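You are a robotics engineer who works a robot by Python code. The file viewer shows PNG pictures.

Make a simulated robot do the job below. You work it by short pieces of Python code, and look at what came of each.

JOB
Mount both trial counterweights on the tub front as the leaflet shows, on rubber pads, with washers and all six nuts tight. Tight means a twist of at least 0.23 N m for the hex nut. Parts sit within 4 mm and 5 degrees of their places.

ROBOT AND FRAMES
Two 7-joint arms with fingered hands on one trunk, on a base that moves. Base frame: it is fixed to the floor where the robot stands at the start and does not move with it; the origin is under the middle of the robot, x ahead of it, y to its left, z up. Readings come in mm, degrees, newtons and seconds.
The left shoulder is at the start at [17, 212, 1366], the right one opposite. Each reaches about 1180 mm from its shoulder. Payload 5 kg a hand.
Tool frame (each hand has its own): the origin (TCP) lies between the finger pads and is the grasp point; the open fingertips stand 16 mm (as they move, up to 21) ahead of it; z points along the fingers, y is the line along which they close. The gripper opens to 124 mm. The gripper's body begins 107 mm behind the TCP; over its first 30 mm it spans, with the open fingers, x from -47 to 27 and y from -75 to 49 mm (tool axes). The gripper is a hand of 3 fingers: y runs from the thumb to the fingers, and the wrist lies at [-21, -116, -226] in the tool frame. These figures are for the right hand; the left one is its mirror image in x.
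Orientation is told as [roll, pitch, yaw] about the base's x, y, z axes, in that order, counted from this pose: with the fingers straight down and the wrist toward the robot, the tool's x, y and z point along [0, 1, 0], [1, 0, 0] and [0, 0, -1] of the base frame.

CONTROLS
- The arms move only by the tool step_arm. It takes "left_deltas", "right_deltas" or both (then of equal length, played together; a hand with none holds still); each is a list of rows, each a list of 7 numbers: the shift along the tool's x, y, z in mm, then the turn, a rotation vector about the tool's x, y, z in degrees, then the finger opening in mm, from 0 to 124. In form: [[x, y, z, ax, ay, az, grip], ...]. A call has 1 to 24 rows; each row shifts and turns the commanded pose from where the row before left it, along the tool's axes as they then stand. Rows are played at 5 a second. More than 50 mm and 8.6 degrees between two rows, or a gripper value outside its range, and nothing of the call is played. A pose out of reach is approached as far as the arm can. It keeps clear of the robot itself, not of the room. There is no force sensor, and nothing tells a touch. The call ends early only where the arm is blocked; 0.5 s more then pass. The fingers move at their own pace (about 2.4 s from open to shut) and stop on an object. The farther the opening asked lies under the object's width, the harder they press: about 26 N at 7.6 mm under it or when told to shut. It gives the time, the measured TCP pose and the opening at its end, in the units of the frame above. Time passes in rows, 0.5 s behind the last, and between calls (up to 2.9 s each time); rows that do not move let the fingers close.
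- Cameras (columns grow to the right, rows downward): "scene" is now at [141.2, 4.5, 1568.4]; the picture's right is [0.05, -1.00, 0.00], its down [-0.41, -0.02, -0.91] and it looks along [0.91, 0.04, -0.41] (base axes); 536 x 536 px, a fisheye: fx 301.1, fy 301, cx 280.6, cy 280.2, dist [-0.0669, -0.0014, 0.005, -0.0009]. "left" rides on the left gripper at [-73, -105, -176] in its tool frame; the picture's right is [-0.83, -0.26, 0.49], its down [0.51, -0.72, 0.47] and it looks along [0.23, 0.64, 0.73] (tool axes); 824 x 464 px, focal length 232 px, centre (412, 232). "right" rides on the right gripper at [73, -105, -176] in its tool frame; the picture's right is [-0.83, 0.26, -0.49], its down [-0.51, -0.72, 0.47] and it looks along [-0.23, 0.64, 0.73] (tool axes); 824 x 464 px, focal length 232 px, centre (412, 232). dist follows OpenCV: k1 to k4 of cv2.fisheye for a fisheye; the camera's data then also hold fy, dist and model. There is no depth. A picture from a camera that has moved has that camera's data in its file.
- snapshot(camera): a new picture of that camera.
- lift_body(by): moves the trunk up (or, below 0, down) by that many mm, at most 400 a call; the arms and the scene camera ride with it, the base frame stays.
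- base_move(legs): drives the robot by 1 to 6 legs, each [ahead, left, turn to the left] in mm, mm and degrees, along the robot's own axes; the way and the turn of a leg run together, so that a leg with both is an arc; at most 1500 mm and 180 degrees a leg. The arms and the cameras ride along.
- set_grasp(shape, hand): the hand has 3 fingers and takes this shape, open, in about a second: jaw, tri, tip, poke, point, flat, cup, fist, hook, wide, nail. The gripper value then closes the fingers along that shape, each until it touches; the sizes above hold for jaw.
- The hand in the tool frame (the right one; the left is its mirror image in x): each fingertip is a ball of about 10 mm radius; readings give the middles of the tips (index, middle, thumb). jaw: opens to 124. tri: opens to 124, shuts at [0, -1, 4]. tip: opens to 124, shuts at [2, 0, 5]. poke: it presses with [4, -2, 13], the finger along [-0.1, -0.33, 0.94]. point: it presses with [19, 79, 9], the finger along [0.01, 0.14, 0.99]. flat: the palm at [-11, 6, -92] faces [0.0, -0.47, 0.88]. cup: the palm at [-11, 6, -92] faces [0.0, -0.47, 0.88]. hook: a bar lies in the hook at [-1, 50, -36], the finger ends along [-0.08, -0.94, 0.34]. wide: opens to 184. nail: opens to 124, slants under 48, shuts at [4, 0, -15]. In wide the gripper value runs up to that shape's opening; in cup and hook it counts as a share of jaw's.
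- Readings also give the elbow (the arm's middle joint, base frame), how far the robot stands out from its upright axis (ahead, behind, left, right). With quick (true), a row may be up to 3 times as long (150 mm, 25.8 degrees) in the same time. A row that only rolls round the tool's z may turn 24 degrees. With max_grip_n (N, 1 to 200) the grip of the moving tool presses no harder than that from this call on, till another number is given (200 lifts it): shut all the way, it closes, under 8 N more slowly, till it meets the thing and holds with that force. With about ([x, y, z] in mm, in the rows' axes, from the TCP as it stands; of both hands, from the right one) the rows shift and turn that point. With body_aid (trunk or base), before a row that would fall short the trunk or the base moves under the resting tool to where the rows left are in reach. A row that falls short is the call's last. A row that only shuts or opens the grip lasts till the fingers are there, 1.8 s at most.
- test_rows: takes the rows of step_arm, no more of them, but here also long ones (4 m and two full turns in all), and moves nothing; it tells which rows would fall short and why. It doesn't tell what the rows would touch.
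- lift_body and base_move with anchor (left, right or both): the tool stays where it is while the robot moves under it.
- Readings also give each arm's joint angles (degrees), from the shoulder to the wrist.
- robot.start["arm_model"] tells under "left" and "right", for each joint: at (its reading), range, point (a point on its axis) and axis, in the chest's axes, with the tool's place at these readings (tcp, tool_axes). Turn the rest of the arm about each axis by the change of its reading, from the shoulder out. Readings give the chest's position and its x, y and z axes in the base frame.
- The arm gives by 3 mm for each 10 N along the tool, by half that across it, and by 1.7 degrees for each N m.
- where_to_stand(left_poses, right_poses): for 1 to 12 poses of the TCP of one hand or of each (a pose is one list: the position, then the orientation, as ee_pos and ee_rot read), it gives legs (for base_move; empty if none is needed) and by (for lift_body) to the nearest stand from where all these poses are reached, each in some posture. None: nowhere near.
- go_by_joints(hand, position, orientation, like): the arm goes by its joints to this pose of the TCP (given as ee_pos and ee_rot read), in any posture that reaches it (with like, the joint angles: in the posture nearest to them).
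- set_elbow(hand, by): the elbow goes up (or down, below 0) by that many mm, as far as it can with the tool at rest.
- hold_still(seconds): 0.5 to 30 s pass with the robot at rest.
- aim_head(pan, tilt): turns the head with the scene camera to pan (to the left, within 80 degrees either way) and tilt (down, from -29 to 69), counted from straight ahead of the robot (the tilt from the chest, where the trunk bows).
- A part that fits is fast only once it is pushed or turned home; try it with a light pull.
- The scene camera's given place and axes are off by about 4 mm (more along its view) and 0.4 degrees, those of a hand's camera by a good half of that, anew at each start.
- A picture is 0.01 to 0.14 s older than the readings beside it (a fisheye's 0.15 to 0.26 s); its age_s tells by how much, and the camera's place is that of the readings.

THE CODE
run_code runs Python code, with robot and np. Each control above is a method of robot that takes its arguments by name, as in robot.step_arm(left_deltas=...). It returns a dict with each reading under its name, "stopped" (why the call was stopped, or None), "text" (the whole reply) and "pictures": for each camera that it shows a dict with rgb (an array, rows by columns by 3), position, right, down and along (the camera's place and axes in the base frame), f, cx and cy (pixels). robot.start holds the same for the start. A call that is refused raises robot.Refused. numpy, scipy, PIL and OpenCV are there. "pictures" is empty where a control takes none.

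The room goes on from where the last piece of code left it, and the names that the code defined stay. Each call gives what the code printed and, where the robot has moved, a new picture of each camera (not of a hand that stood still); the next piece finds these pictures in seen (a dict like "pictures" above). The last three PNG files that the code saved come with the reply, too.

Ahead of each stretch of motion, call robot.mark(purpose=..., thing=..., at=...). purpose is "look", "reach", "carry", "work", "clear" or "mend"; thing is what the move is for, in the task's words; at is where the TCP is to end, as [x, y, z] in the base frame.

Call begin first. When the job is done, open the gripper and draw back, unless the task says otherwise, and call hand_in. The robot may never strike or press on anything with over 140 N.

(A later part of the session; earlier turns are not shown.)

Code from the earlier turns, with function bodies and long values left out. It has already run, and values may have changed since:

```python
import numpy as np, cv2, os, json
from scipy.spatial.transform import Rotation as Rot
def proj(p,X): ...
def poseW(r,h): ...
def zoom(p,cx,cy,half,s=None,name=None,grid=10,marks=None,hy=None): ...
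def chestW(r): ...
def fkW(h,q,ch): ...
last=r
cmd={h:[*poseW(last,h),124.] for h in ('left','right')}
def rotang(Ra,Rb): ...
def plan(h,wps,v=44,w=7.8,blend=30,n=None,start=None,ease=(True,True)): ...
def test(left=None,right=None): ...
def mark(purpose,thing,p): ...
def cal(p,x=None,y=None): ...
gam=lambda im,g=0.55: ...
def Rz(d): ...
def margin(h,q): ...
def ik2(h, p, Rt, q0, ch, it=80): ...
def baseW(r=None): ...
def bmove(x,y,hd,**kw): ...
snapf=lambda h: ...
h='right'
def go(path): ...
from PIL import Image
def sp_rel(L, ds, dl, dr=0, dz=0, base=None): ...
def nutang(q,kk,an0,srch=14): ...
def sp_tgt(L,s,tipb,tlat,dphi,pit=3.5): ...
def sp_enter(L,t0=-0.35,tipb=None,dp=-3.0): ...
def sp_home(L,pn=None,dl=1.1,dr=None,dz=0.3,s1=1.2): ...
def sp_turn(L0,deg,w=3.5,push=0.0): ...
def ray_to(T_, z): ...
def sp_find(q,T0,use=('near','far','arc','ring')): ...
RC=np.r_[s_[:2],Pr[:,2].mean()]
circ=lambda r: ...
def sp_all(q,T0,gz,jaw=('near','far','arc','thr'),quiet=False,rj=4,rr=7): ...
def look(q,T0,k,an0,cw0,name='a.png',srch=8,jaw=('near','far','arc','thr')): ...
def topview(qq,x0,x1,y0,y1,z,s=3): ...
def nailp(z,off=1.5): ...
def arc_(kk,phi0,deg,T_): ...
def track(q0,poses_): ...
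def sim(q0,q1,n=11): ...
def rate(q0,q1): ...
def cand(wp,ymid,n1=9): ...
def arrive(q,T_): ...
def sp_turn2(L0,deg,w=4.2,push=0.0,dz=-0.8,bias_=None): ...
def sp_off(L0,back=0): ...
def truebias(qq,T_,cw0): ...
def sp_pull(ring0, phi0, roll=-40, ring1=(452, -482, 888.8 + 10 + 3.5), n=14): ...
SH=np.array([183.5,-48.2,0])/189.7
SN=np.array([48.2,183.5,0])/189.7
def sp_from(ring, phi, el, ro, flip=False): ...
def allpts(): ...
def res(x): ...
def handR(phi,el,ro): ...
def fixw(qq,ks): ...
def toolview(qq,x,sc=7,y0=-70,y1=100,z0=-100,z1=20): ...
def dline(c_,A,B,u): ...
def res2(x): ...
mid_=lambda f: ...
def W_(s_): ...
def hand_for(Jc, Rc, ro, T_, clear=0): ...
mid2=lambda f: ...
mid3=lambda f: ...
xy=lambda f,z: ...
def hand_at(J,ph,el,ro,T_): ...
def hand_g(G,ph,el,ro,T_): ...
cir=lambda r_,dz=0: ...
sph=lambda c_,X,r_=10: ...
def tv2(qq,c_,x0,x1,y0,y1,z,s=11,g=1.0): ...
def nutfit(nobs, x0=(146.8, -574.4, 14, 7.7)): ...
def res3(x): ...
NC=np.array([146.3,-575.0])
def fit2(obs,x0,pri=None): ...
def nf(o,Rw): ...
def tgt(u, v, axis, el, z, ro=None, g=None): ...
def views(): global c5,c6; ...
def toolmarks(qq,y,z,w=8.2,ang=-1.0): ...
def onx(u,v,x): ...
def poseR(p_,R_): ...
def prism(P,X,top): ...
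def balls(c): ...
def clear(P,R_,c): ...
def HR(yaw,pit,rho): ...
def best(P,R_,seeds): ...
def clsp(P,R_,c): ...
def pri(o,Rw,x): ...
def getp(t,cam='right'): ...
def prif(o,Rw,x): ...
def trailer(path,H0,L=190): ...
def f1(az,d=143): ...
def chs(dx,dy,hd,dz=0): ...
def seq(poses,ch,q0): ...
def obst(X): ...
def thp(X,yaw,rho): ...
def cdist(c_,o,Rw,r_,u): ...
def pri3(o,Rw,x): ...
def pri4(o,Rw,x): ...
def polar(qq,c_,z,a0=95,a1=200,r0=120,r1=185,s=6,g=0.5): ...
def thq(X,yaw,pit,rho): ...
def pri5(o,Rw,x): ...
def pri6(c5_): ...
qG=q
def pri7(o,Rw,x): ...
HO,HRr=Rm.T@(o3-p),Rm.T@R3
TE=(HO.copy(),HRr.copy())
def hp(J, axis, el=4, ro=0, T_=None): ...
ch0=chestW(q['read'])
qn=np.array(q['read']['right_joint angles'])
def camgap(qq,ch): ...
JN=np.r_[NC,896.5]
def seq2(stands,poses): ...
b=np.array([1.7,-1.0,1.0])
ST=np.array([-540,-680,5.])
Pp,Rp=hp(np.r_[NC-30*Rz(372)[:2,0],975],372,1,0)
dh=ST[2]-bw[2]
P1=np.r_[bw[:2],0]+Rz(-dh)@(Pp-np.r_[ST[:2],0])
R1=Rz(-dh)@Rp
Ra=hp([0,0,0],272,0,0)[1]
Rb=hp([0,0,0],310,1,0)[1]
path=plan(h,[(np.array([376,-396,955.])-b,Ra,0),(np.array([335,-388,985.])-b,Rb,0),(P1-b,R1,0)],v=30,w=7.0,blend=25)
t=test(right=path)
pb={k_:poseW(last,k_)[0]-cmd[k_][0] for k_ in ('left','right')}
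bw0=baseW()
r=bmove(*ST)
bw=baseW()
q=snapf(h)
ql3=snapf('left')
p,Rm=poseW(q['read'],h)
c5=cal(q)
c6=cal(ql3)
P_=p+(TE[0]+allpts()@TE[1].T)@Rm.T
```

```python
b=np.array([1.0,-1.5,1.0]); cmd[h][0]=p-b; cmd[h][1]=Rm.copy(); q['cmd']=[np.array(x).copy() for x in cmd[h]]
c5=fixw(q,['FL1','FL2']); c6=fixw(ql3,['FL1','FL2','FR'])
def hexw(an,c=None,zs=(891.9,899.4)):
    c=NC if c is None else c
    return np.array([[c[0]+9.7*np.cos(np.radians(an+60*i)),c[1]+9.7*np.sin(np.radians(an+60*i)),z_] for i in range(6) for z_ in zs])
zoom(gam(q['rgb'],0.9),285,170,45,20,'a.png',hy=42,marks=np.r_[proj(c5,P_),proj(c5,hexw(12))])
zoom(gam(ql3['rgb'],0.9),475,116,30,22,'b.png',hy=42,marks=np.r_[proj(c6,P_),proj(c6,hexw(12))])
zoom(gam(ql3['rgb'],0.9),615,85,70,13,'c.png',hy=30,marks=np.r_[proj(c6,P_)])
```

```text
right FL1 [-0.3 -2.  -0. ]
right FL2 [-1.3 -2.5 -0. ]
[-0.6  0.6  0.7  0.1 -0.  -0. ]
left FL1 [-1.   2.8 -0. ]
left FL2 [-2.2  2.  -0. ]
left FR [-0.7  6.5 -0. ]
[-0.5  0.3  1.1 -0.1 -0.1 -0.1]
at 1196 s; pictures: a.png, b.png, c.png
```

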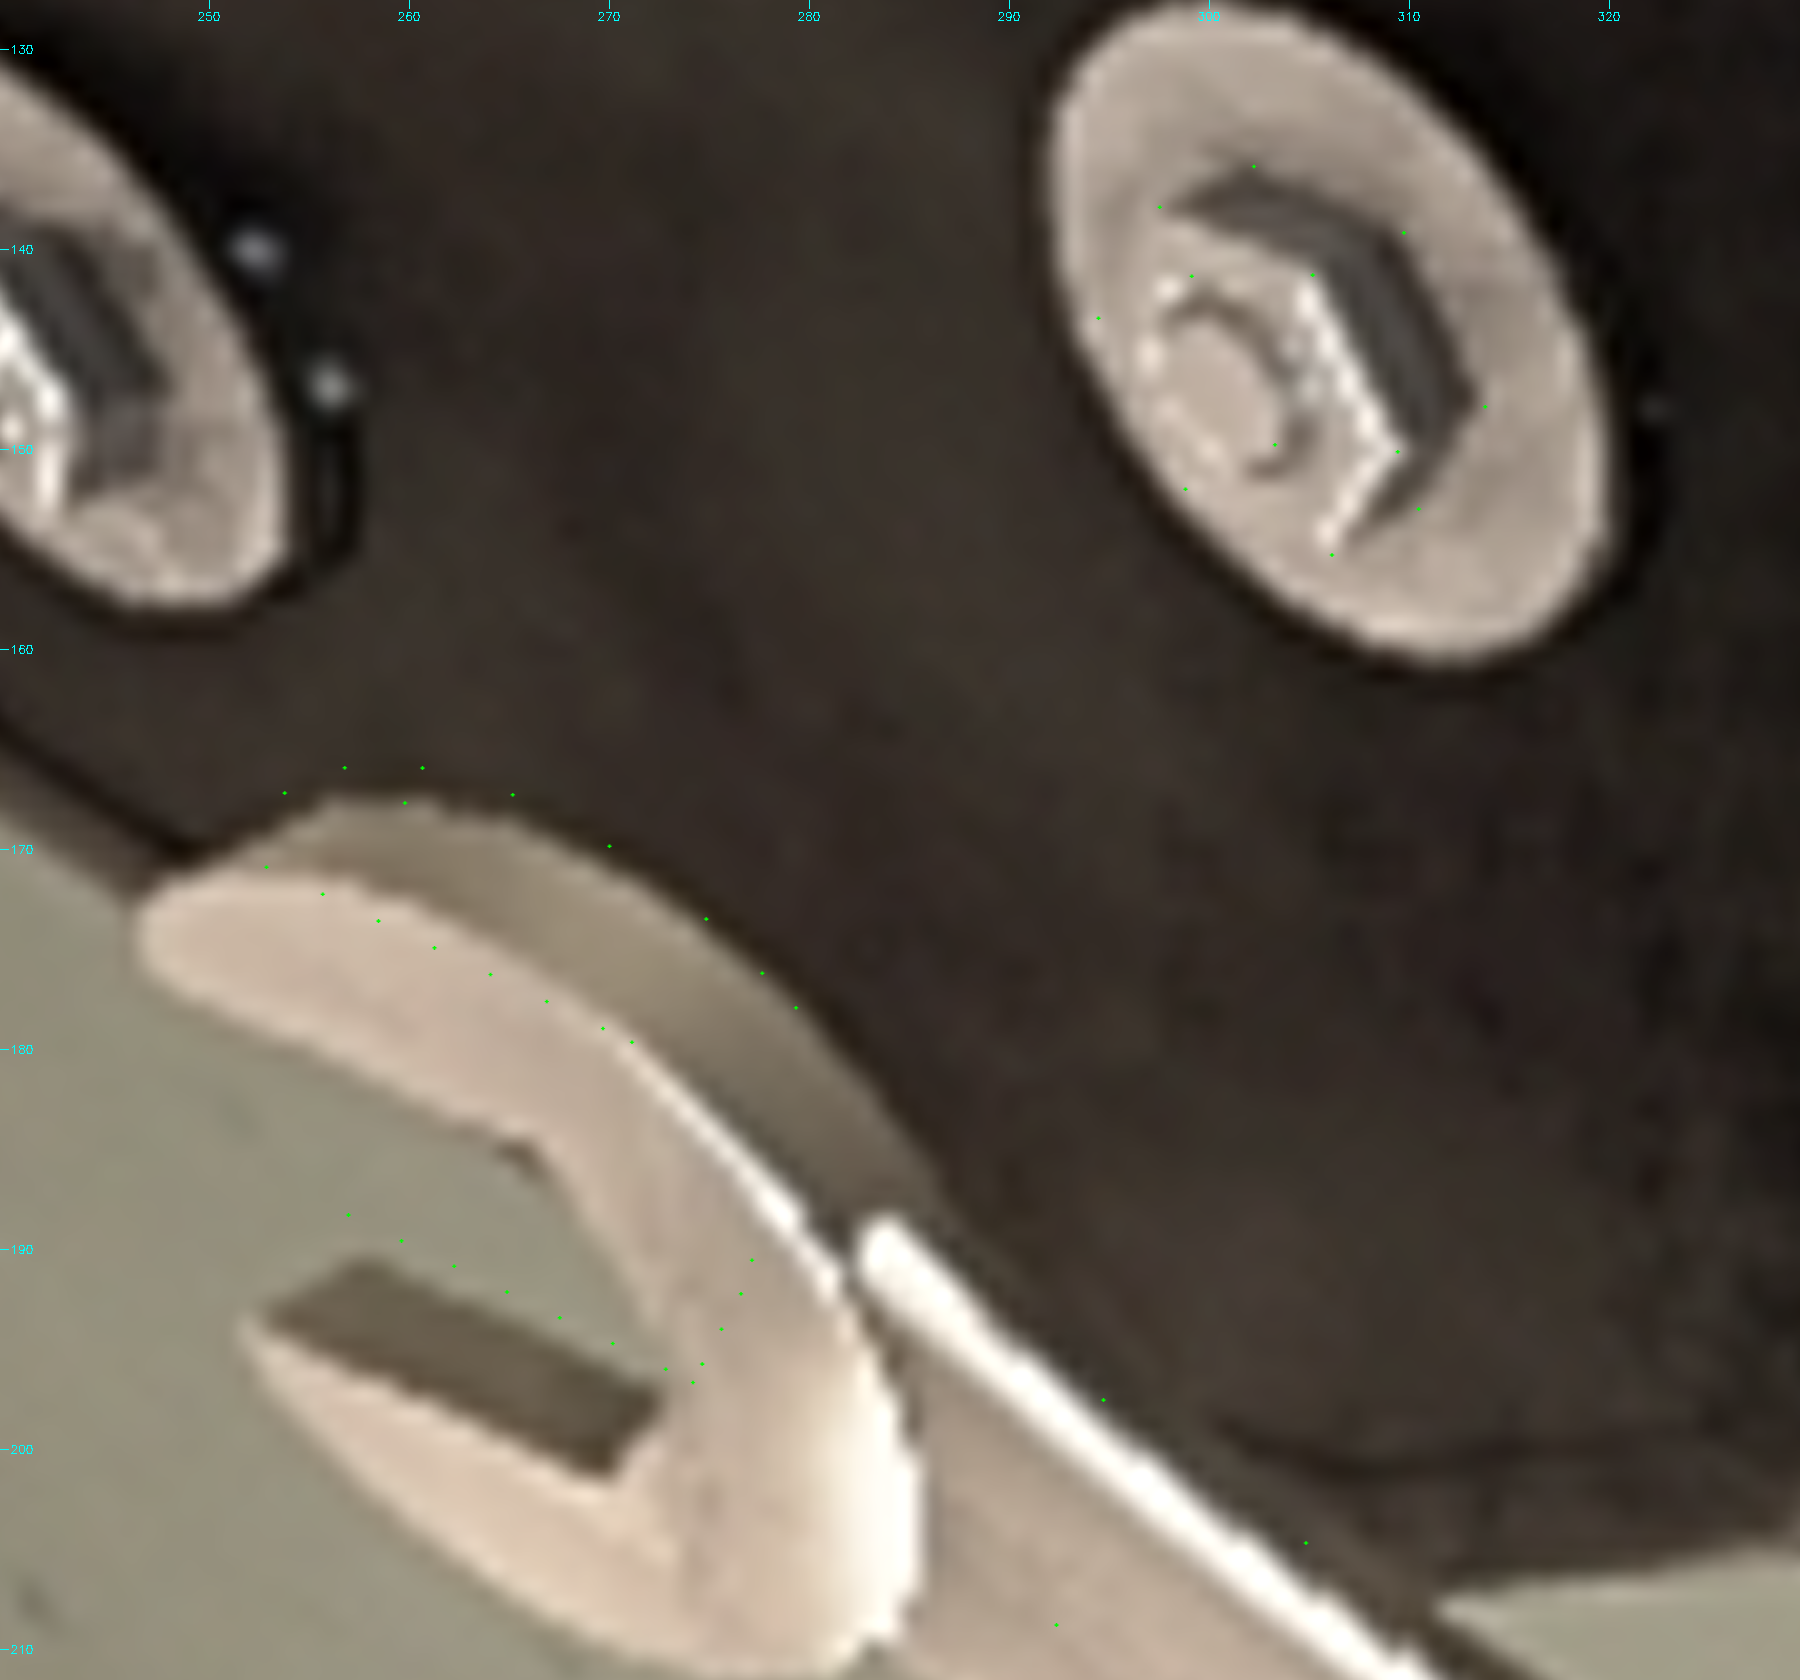

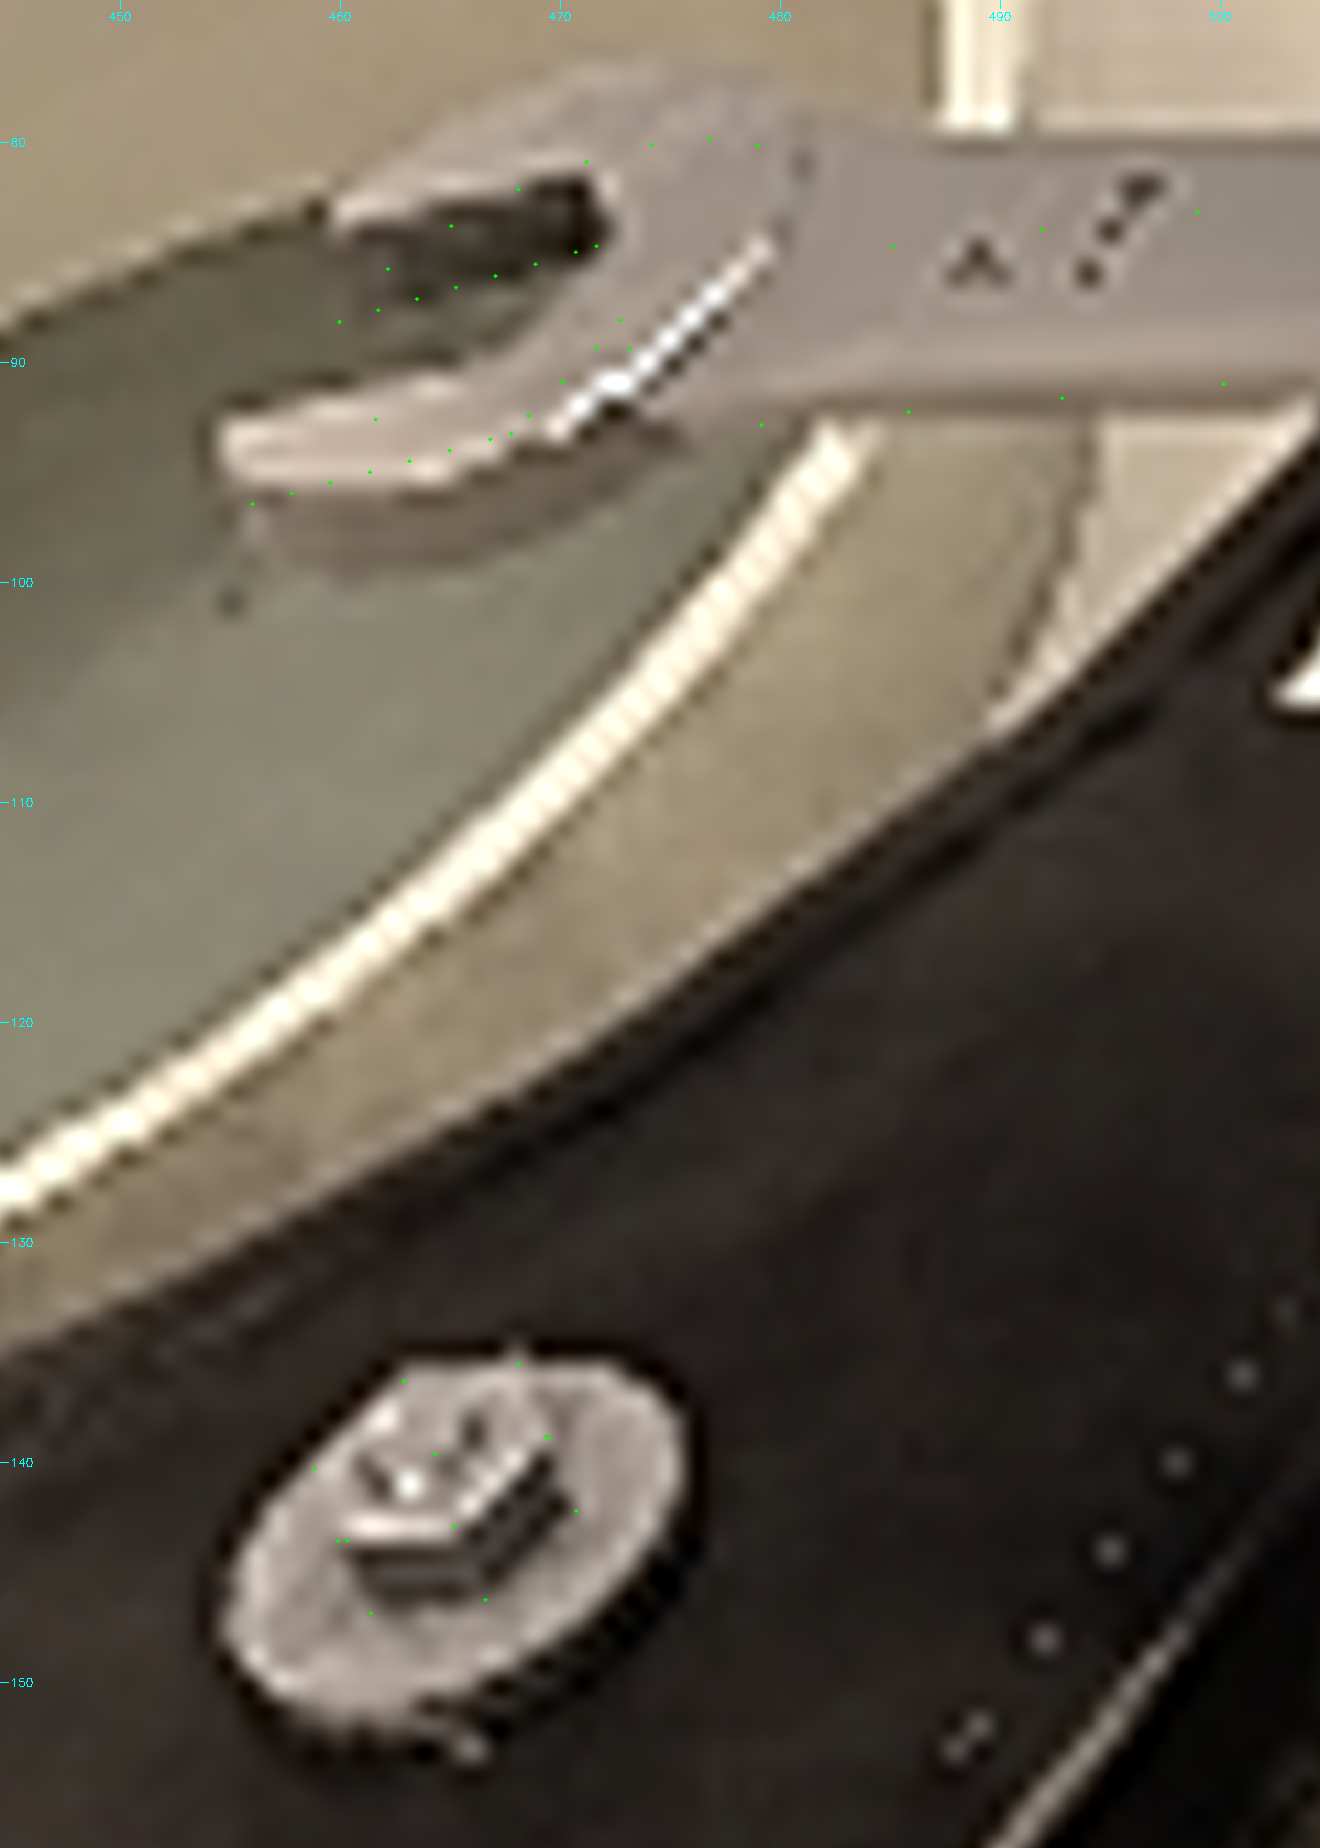

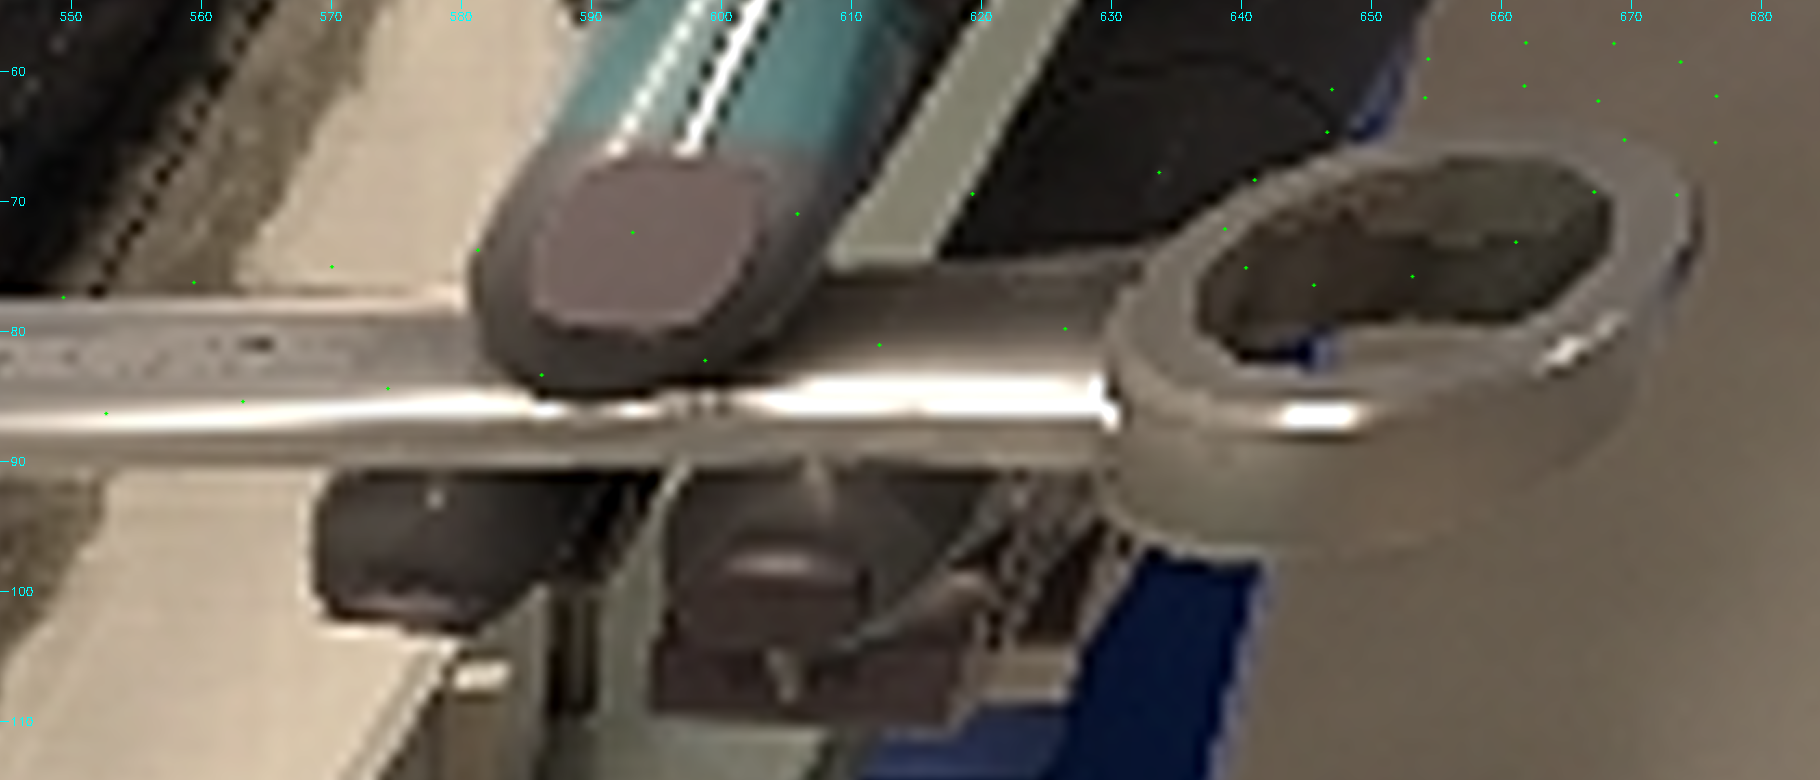

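```python
AN=372.
obs=[(c5,[12.9,-8.8,0],(246.8,175.8)),(c5,[12.9,8.8,0],(252,193.8)),(c5,[-4.9,-8.8,0],(266.3,184.6)),(c5,[-4.9,8.8,0],(270,201.7)),(c6,[12.9,-8.8,0],(459.7,83.7)),(c6,[-4.9,-8.8,0],(471,81.5)),(c6,[12.9,8.8,0],(454.7,92.7)),(c6,[-4.9,8.8,0],(466.5,90.3)),(c6,RC,(652.3,74.8))]
x3,o3,R3=fit2(obs,np.r_[-73,-578,982,357,1,0],lambda o,Rw,x:[dline(c6,o+Rw@(-SH*50+SN*W_(50)+[0,0,-1.8]),o+Rw@(-SH*170+SN*W_(170)+[0,0,-1.8]),(560,86.5))])
# the pose of the hand as the corrected camera has it
def handcam(c_):
    c0_=cal(q); M=np.stack([c_['right'],c_['down'],c_['along']],1)@np.stack([c0_['right'],c0_['down'],c0_['along']],1).T; return c_['position']+M@(p-c0_['position']),M@Rm
pt_,Rt_=handcam(c5); TE=(Rt_.T@(o3-pt_),Rt_.T@R3); b=pt_-cmd[h][0]; print('b',b.round(1))
for a in (0,138,147,162): X=o3+R3@(-SH*a+[0,0,-3.4]); print(a,X.round(1),(Rt_.T@(X-pt_)).round(1))
U=Rz(AN)[:,0]
P2,R2_=hp(np.r_[NC,899.5]-31*U,AN+3,2,0); dR_=Rt_.T@cmd[h][1]
path=plan(h,[(P2-b,R2_@dR_,0)],v=26,w=5)
for x in path: print((x[0]+b).round(),np.round(clear(x[0]+b,x[1],4),1))
t=test(right=path); assert 'every row' in t['text']
assert min(clear(x[0]+b,x[1],4)[0] for x in path)>4
mark('carry','spanner',P2)
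q=go(path); ql3=snapf('left'); p,Rm=poseW(q['read'],h); c5=fixw(q,['FL1','FL2']); c6=fixw(ql3,['FL1','FL2','FR']); pt_,Rt_=handcam(c5)
P_=pt_+(TE[0]+allpts()@TE[1].T)@Rt_.T
zoom(gam(q['rgb'],0.9),250,180,45,20,'a.png',hy=36,marks=np.r_[proj(c5,P_),proj(c5,hexw(12))])
zoom(gam(ql3['rgb'],0.9),478,140,34,26,'b.png',hy=20,marks=np.r_[proj(c6,P_),proj(c6,hexw(12))])
zoom(gam(ql3['rgb'],0.9),600,150,70,13,'c.png',hy=30,marks=np.r_[proj(c6,P_)])
```

```text
[ -72.7 -571.1  981.   355.7   -1.6    0.6] rms 0.47 jaw [ 116.5 -585.2  984.9] ring in tool [-42.3  -8.8   4.2]
axis 10.5; origin u -31.0 v 3.8 z 86.1; far tip u -18.4 v 12.9 z 86.5; near tip u -17.9 v -4.7 z 86.5
b [ 0.5 -0.7  2.1]
0 [ 116.6 -585.2  981.5] [146.4  15.3  10.1]
138 [ -21.  -574.9  977.6] [ 9.4 -1.2  5.3]
147 [ -30.  -574.2  977.3] [ 0.5 -2.3  5. ]
162 [ -44.9 -573.1  976.9] [-14.4  -4.1   4.5]
[ -31. -580.  966.] [83.9  5. ]
[ -31. -582.  948.] [68.  5.]
[ -31. -585.  926.] [50.7  5. ]
[ -31. -587.  910.] [39.7  5. ]
[ -31. -587.  903.] [35.5  5. ]
5 rows: every row is in reach
right fingertips at the last pose, as now bent (base frame): [[916.0, -561.0, 894.0], [898.0, -576.0, 894.0], [909.0, -567.0, 915.0]]
t 1197.4 yaw 312.0 g 4.5 [[7.0, 7.6, 3.8], [-16.1, 5.9, 4.2], [-0.8, -13.2, 2.5]] bias [0.9 0.5 1.1] dyaw 0.67
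right FL1 [-0.9 -0.  -0. ]
right FL2 [-2.  -0.5 -0. ]
[-0.3 -0.7  0.4  0.1 -0.1 -0.1]
left FL1 [-0.8  2.4 -0. ]
left FL2 [-2.1  1.7 -0. ]
left FR [-1.   5.6 -0. ]
[-0.5  0.1  0.9 -0.1 -0.1 -0.1]
at 1197 s; pictures: scene, right, a.png, b.png, c.png
```

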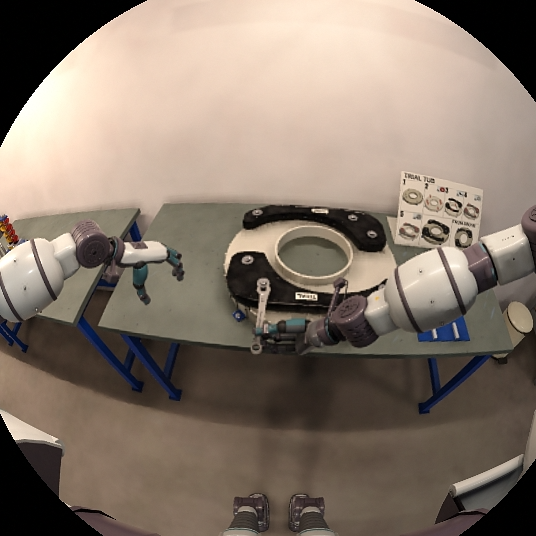

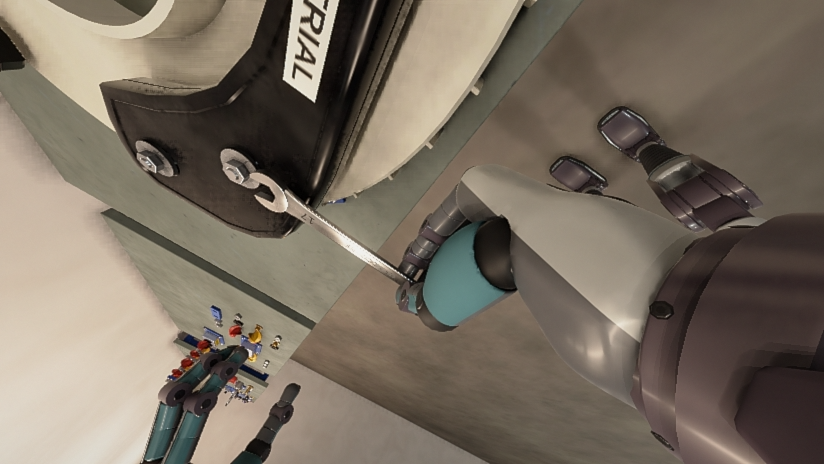

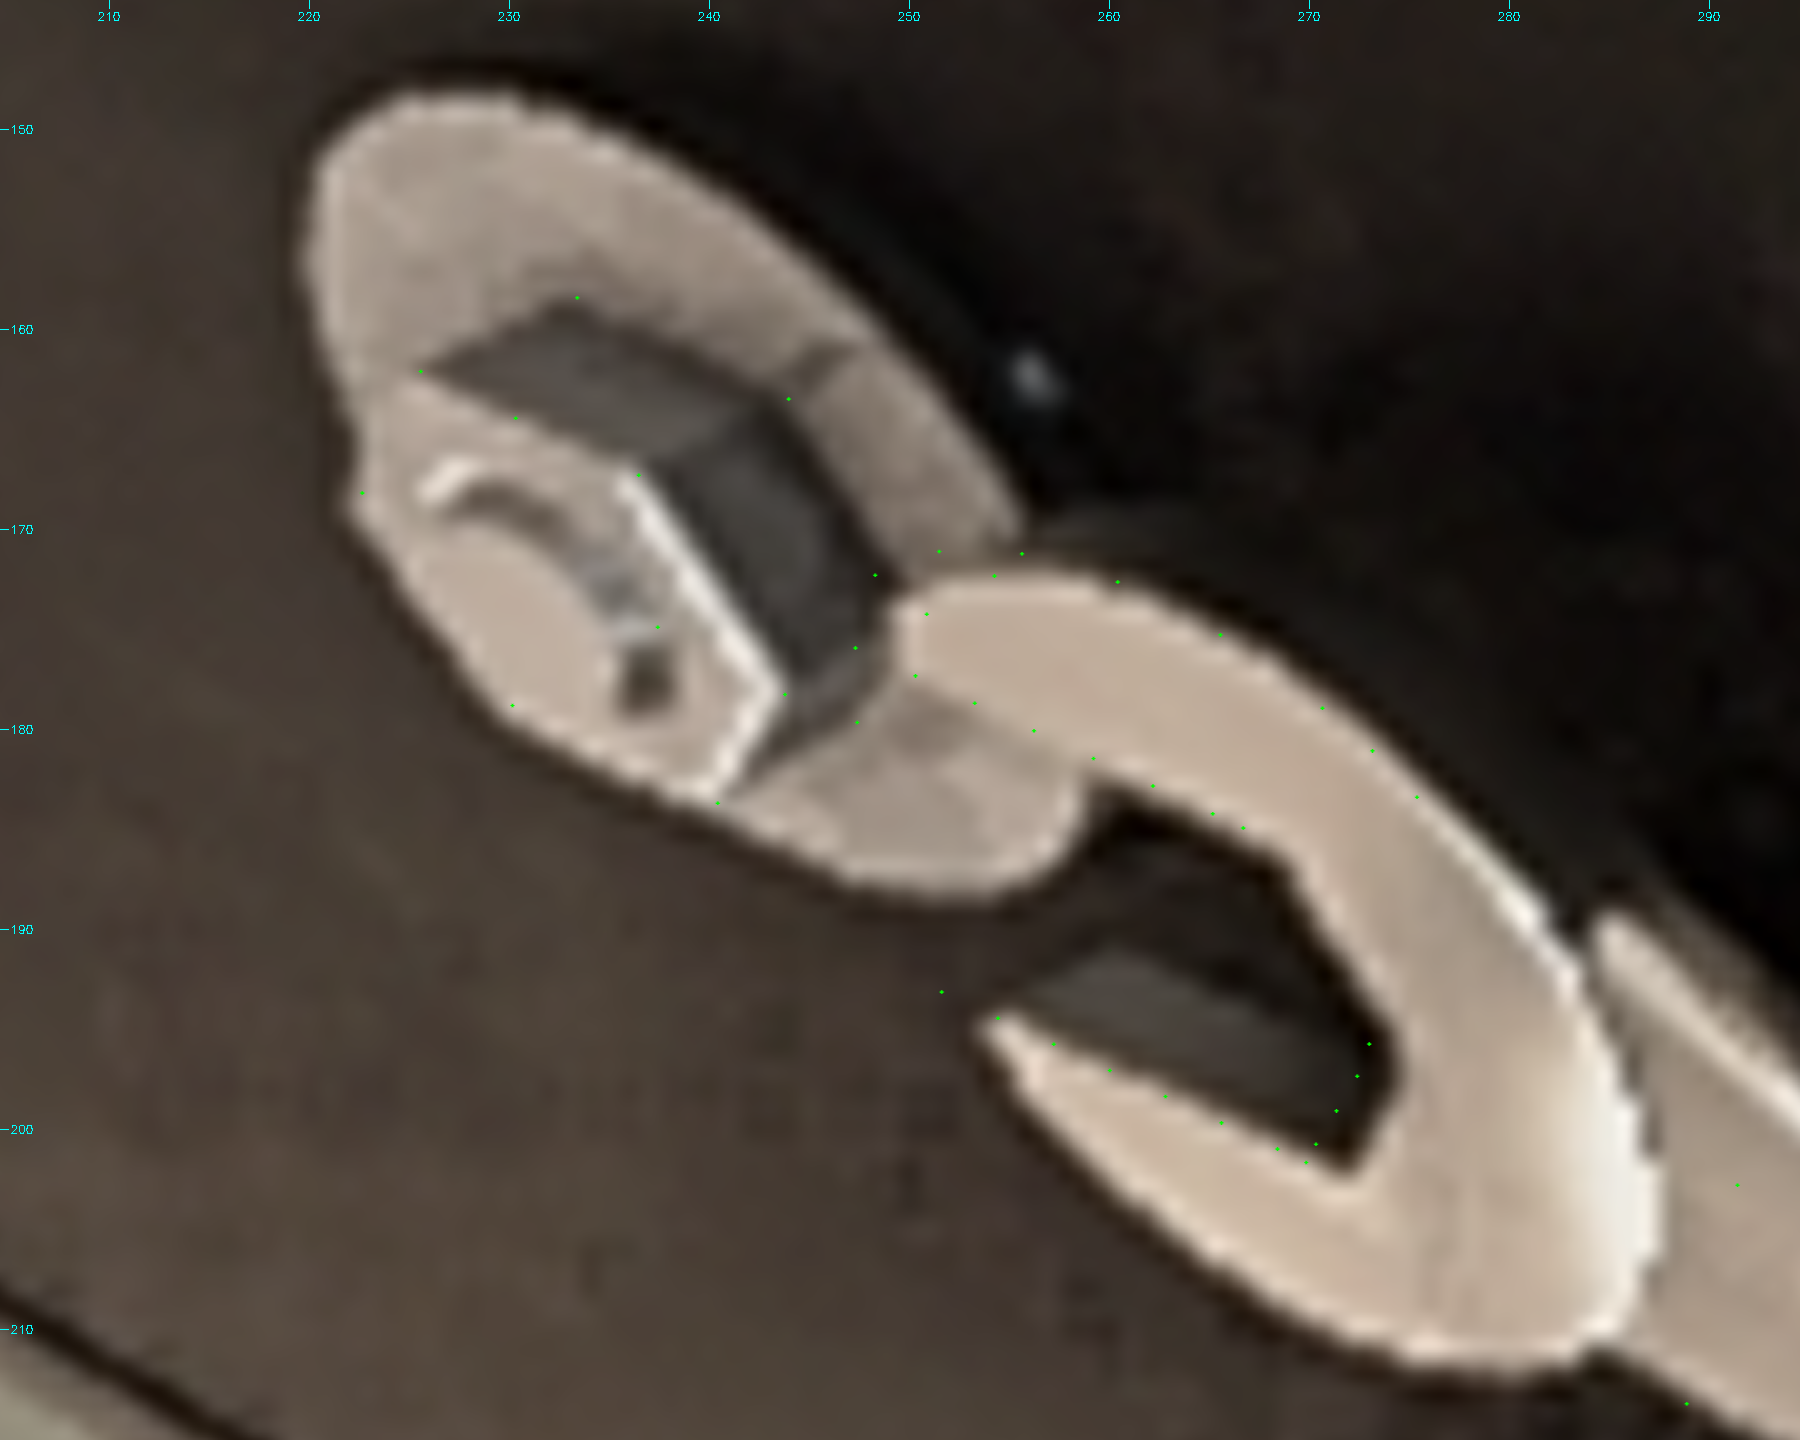

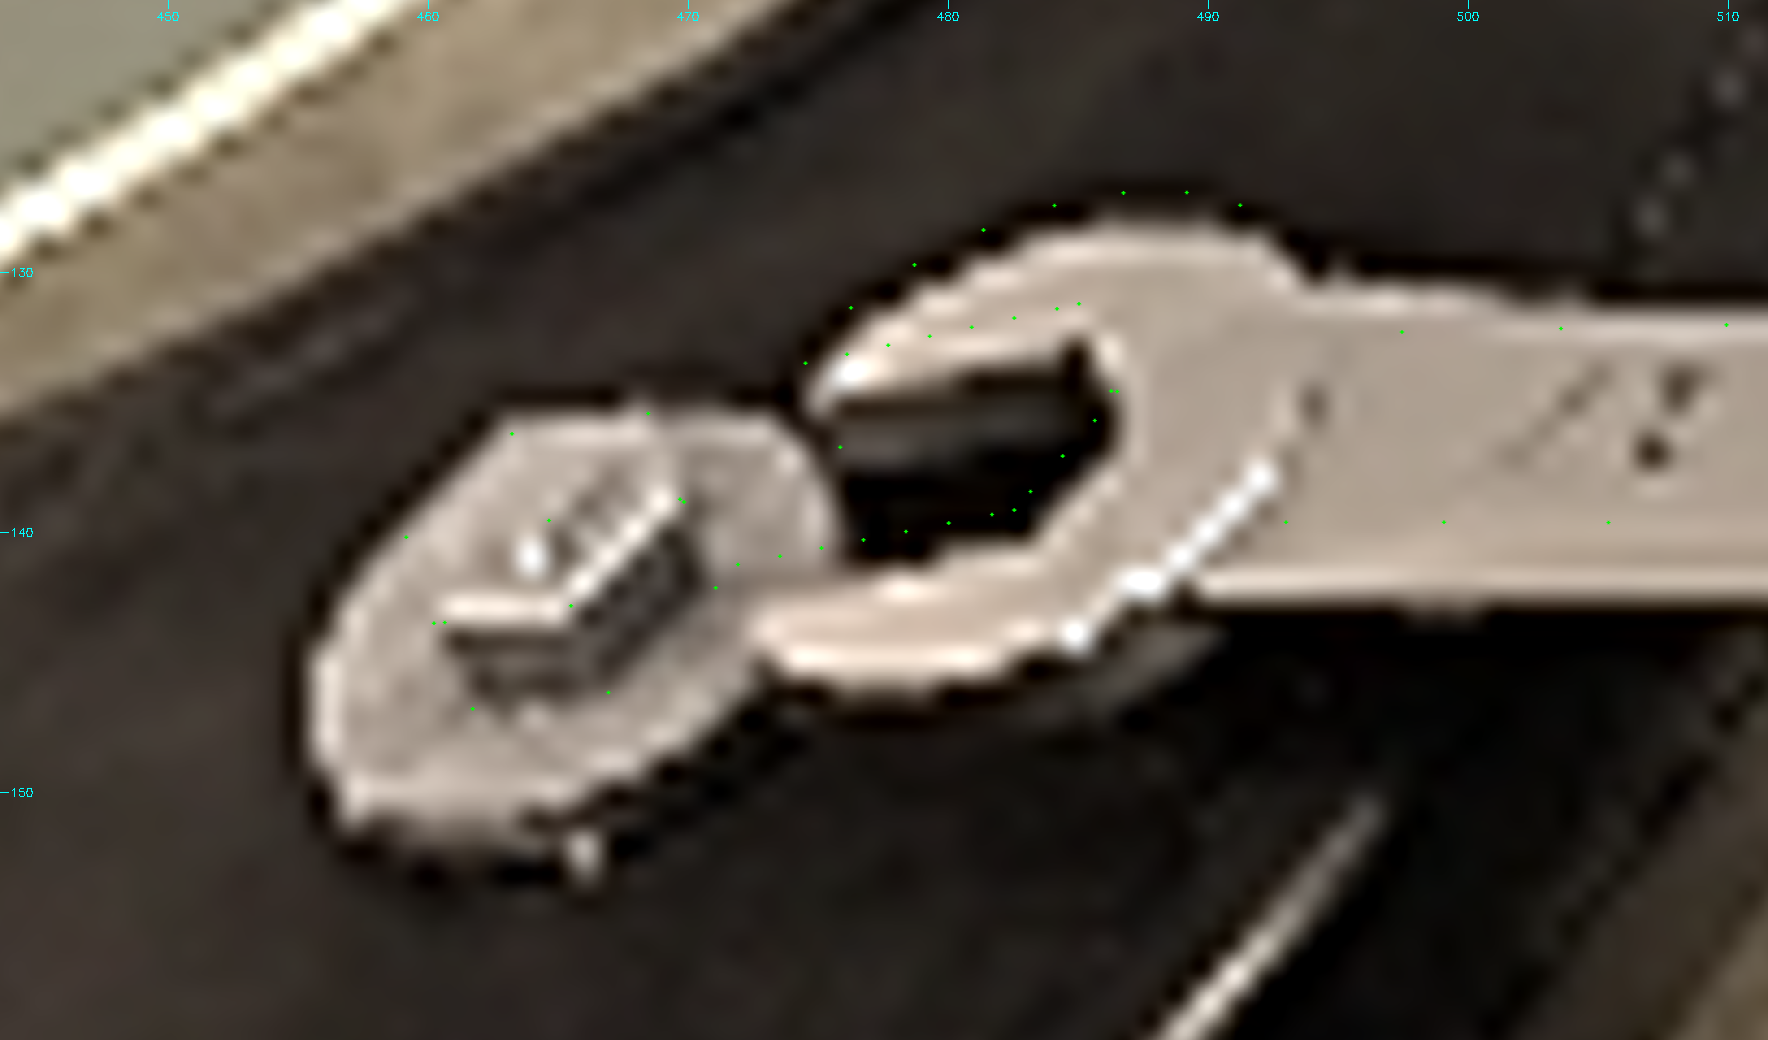

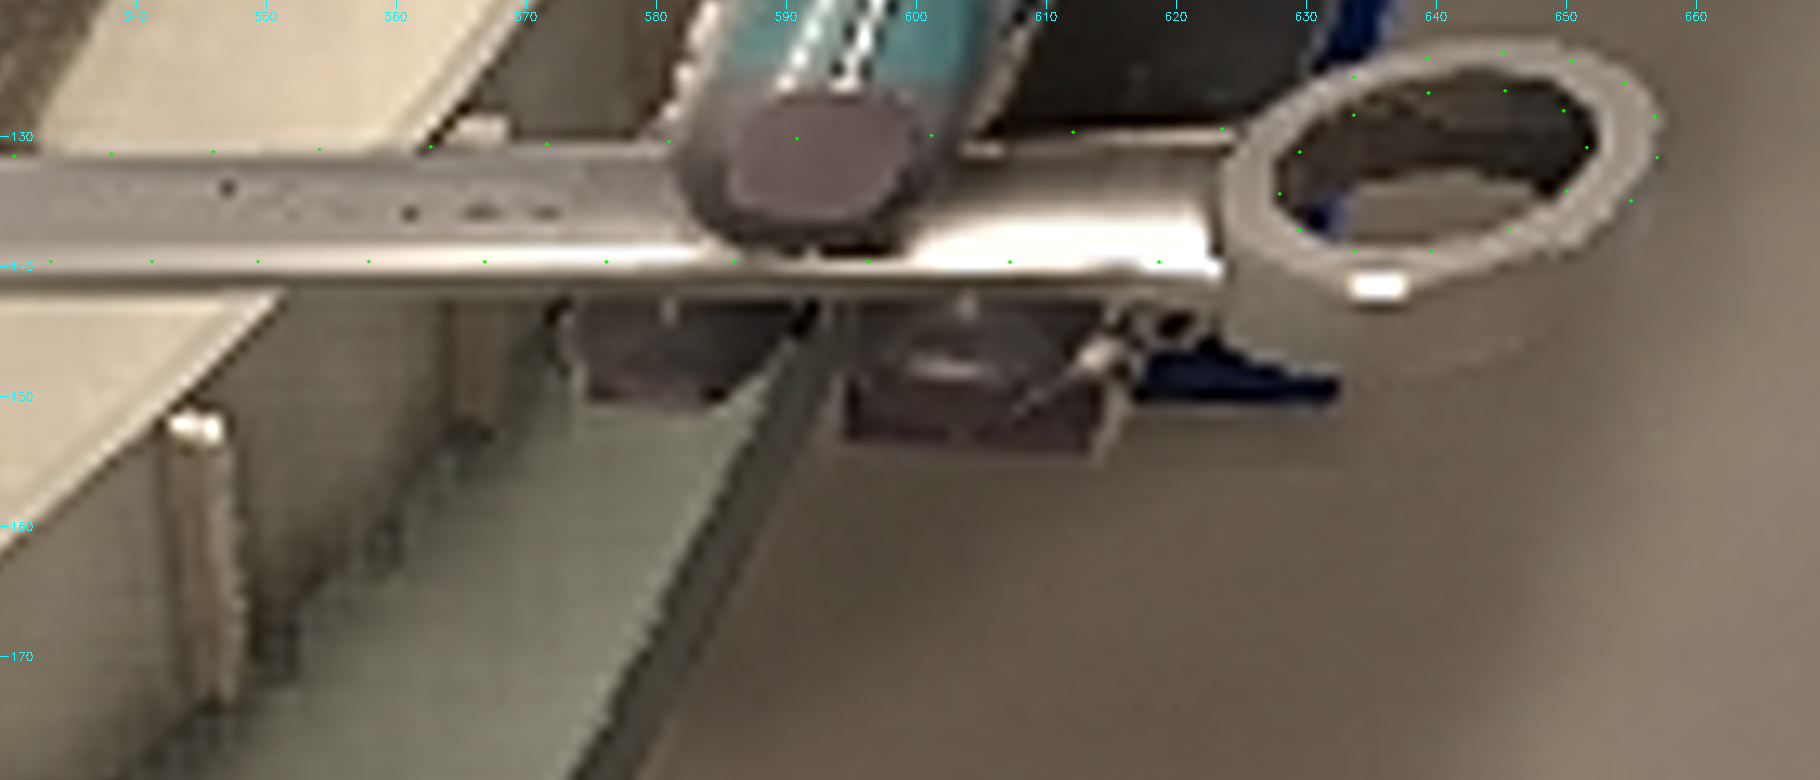

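```python
def nassoc(c_,L,an=12):
    out=[]
    for tp,u in L:
        H=hexw(an,zs=(891.9+7.5*tp,)); out.append((c_,int(np.linalg.norm(proj(c_,H)-u,axis=1).argmin()),tp,np.array(u)))
    return out
no=nassoc(c5,[(1,(225.6,162)),(1,(236.3,167)),(1,(243.8,178.2)),(1,(240.4,183.6)),(1,(229.7,179.2)),(1,(221.9,168.7)),(0,(232.7,158.8)),(0,(243.3,163.7))])+nassoc(c6,[(1,(460.3,143.4)),(1,(465.4,143.2)),(1,(469.6,138.8)),(1,(463.2,135.8)),(0,(466.5,146)),(0,(470.7,141.8))])
xn=nutfit(no,(146.3,-575,12,7.5)); NC=xn[:2].copy(); AN=360+xn[2]
obs=[(c5,[12.9,-8.8,0],(249.3,177)),(c5,[12.9,8.8,0],(253.7,194.3)),(c5,[-4.9,-8.8,0],(268.8,186.4)),(c5,[-4.9,8.8,0],(272,202.7)),(c6,[12.9,-8.8,0],(475,135.3)),(c6,[-4.9,-8.8,0],(485,133)),(c6,[12.9,8.8,0],(472.5,142.8)),(c6,[-4.9,8.8,0],(483.3,140.5)),(c6,RC,(640.3,131.5))]
x3,o3,R3=fit2(obs,np.r_[-73,-582,912,360,2,0],lambda o,Rw,x:[dline(c6,o+Rw@(-SH*50+SN*W_(50)+[0,0,-1.8]),o+Rw@(-SH*170+SN*W_(170)+[0,0,-1.8]),(560,139.5))])
TE=(Rt_.T@(o3-pt_),Rt_.T@R3); b=pt_-cmd[h][0]; print('b',b.round(1))
for a in (0,138,147,162): X=o3+R3@(-SH*a+[0,0,-3.4]); print(a,X.round(1),(Rt_.T@(X-pt_)).round(1))
Image.fromarray(np.hstack([tv2(q,c5,95,170,-610,-550,900.5,13),tv2(ql3,c6,95,170,-610,-550,900.5,13)])).save('a.png')
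```

```text
nut [ 146.5 -574.7   12.6    7.5] [-0.4, 0.2, -0.2, 0.3, -0.3, -0.0, -0.1, 0.1, 0.3, -0.3, 0.5, -0.4, 0.3, -0.3, 0.3, -0.3, -0.2, 0.2, -0.1, -0.3, -0.1, -0.0, -0.2, 0.5, 0.3, 0.2, 0.2, 0.4]
[ -73.5 -581.2  912.8  360.6    3.     0.3] rms 0.34 jaw [ 115.9 -579.1  901.3] ring in tool [-42.1 -10.3   3.4]
axis 15.4; origin u -31.2 v -2.5 z 2.5; far tip u -17.9 v 5.7 z 1.7; near tip u -18.7 v -11.9 z 2.0
b [1.2 0.1 1.5]
0 [ 115.7 -579.1  897.9] [145.3  16.4  11.9]
138 [ -22.1 -580.6  905.2] [ 8.7 -2.7  6. ]
147 [ -31.1 -580.7  905.6] [-0.2 -4.   5.6]
162 [ -46.1 -580.9  906.4] [-15.  -6.   5.]
at 1197 s; pictures: a.png
```

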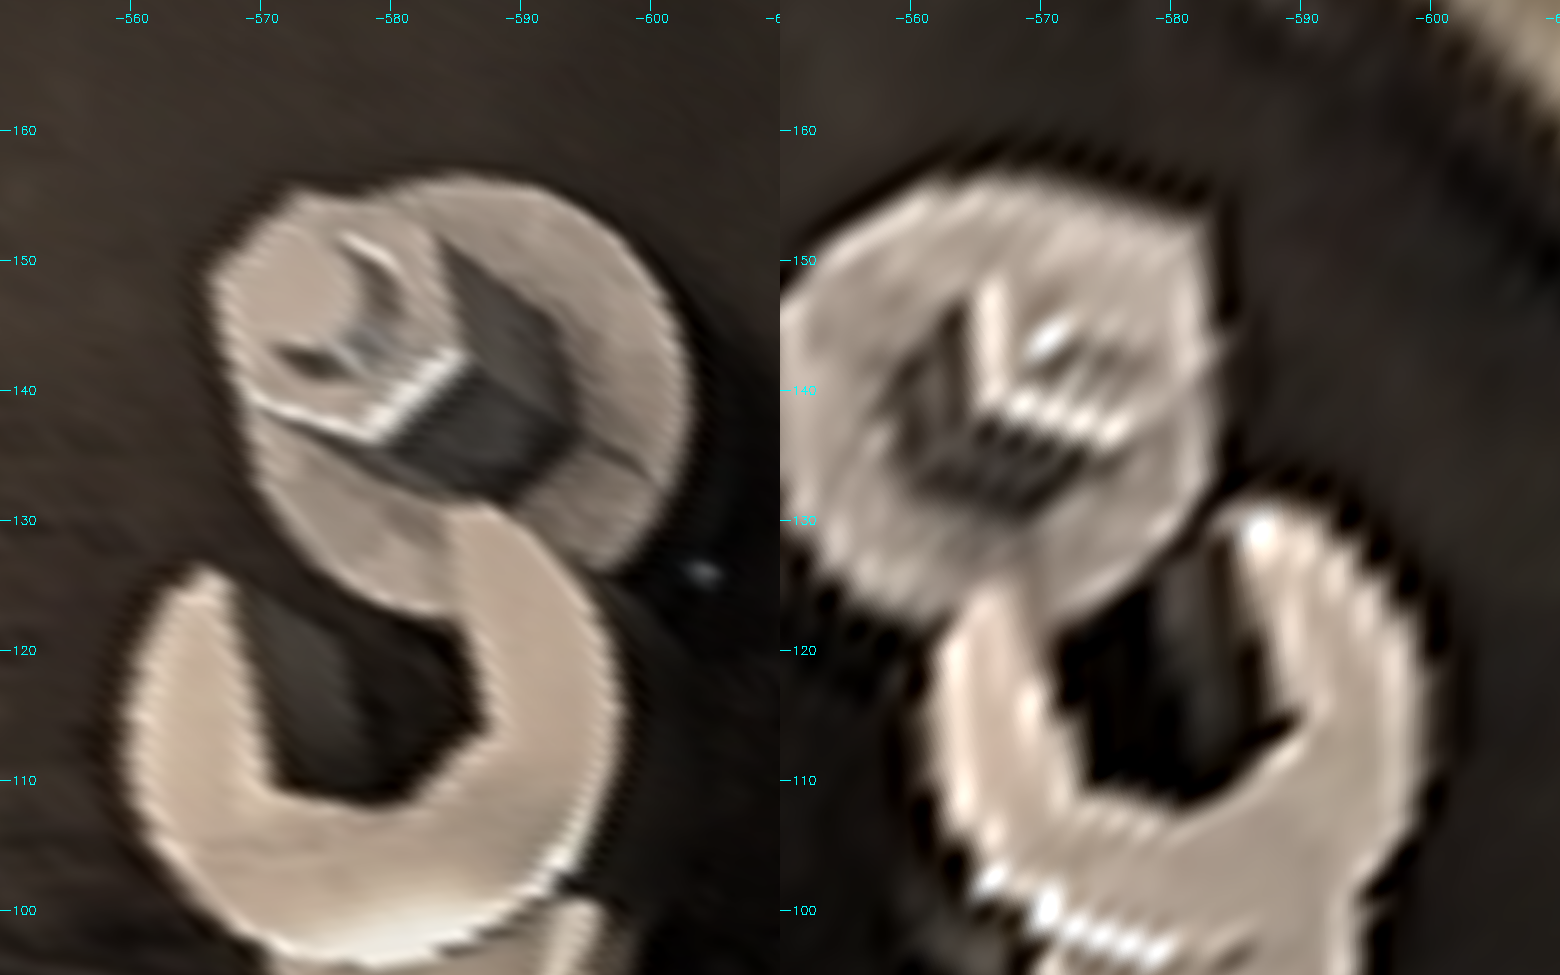

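```python
def tg(u,v,dl,z=1.5,el=2.5,ro=0):
    _,Rw_,_=sp_from(np.zeros(3),AN+dl-14.7,el,ro); X=np.r_[NC+u*Rz(AN)[:2,0]-v*Rz(AN)[:2,1],891.9+z]; o_=X-Rw_@[12.9,-8.8,-6.9]; Rh_=Rw_@TE[1].T
    return [o_-Rh_@TE[0]-b,Rh_@dR_,0]
def look2():
    global ql3,p,Rm,c5,c6,pt_,Rt_,P_
    ql3=snapf('left'); p,Rm=poseW(q['read'],h); c5=fixn(q); c6=fixn(ql3); pt_,Rt_=handcam(c5); P_=pt_+(TE[0]+allpts()@TE[1].T)@Rt_.T
    u=proj(c5,np.r_[NC,897]); zoom(gam(q['rgb'],0.9),u[0]+12,u[1]+8,38,24,'a.png',hy=28,marks=np.r_[proj(c5,P_),proj(c5,hexw(AN))])
    zoom(gam(ql3['rgb'],0.9),472,140,28,32,'b.png',hy=17,marks=np.r_[proj(c6,P_),proj(c6,hexw(AN))])
    u=proj(c6,pt_+Rt_@(TE[0]+TE[1]@RC)); zoom(gam(ql3['rgb'],0.9),u[0]-35,u[1]+3,70,13,'c.png',hy=34,marks=proj(c6,P_))
c6k=c6; qlk=ql3
def fixn(qq):
    if qq['cam']=='left':
        import io,contextlib
        with contextlib.redirect_stdout(io.StringIO()): return fixw(qq,['FL2','FR'])
    return fixw(qq,['FL2'])
dR_=Rt_.T@cmd[h][1]
path=plan(h,[tg(-8.3,10.4,9)],v=9,w=2.6)
t=test(right=path); assert 'every row' in t['text']
mark('work','hex nut',path[-1][0])
q=go(path); look2()
```

```text
5 rows: every row is in reach
right fingertips at the last pose, as now bent (base frame): [[937.0, -569.0, 893.0], [920.0, -586.0, 892.0], [930.0, -576.0, 913.0]]
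t 1198.9 yaw 319.9 g 4.5 [[7.0, 7.6, 3.8], [-16.1, 5.9, 4.2], [-0.8, -13.2, 2.5]] bias [ 1.1 -0.2  1.8] dyaw 1.06
right FL2 [-0.8 -0.9 -0. ]
[ 0.1  0.1  0.2  0.  -0.  -0. ]
at 1199 s; pictures: scene, right, a.png, b.png, c.png
```

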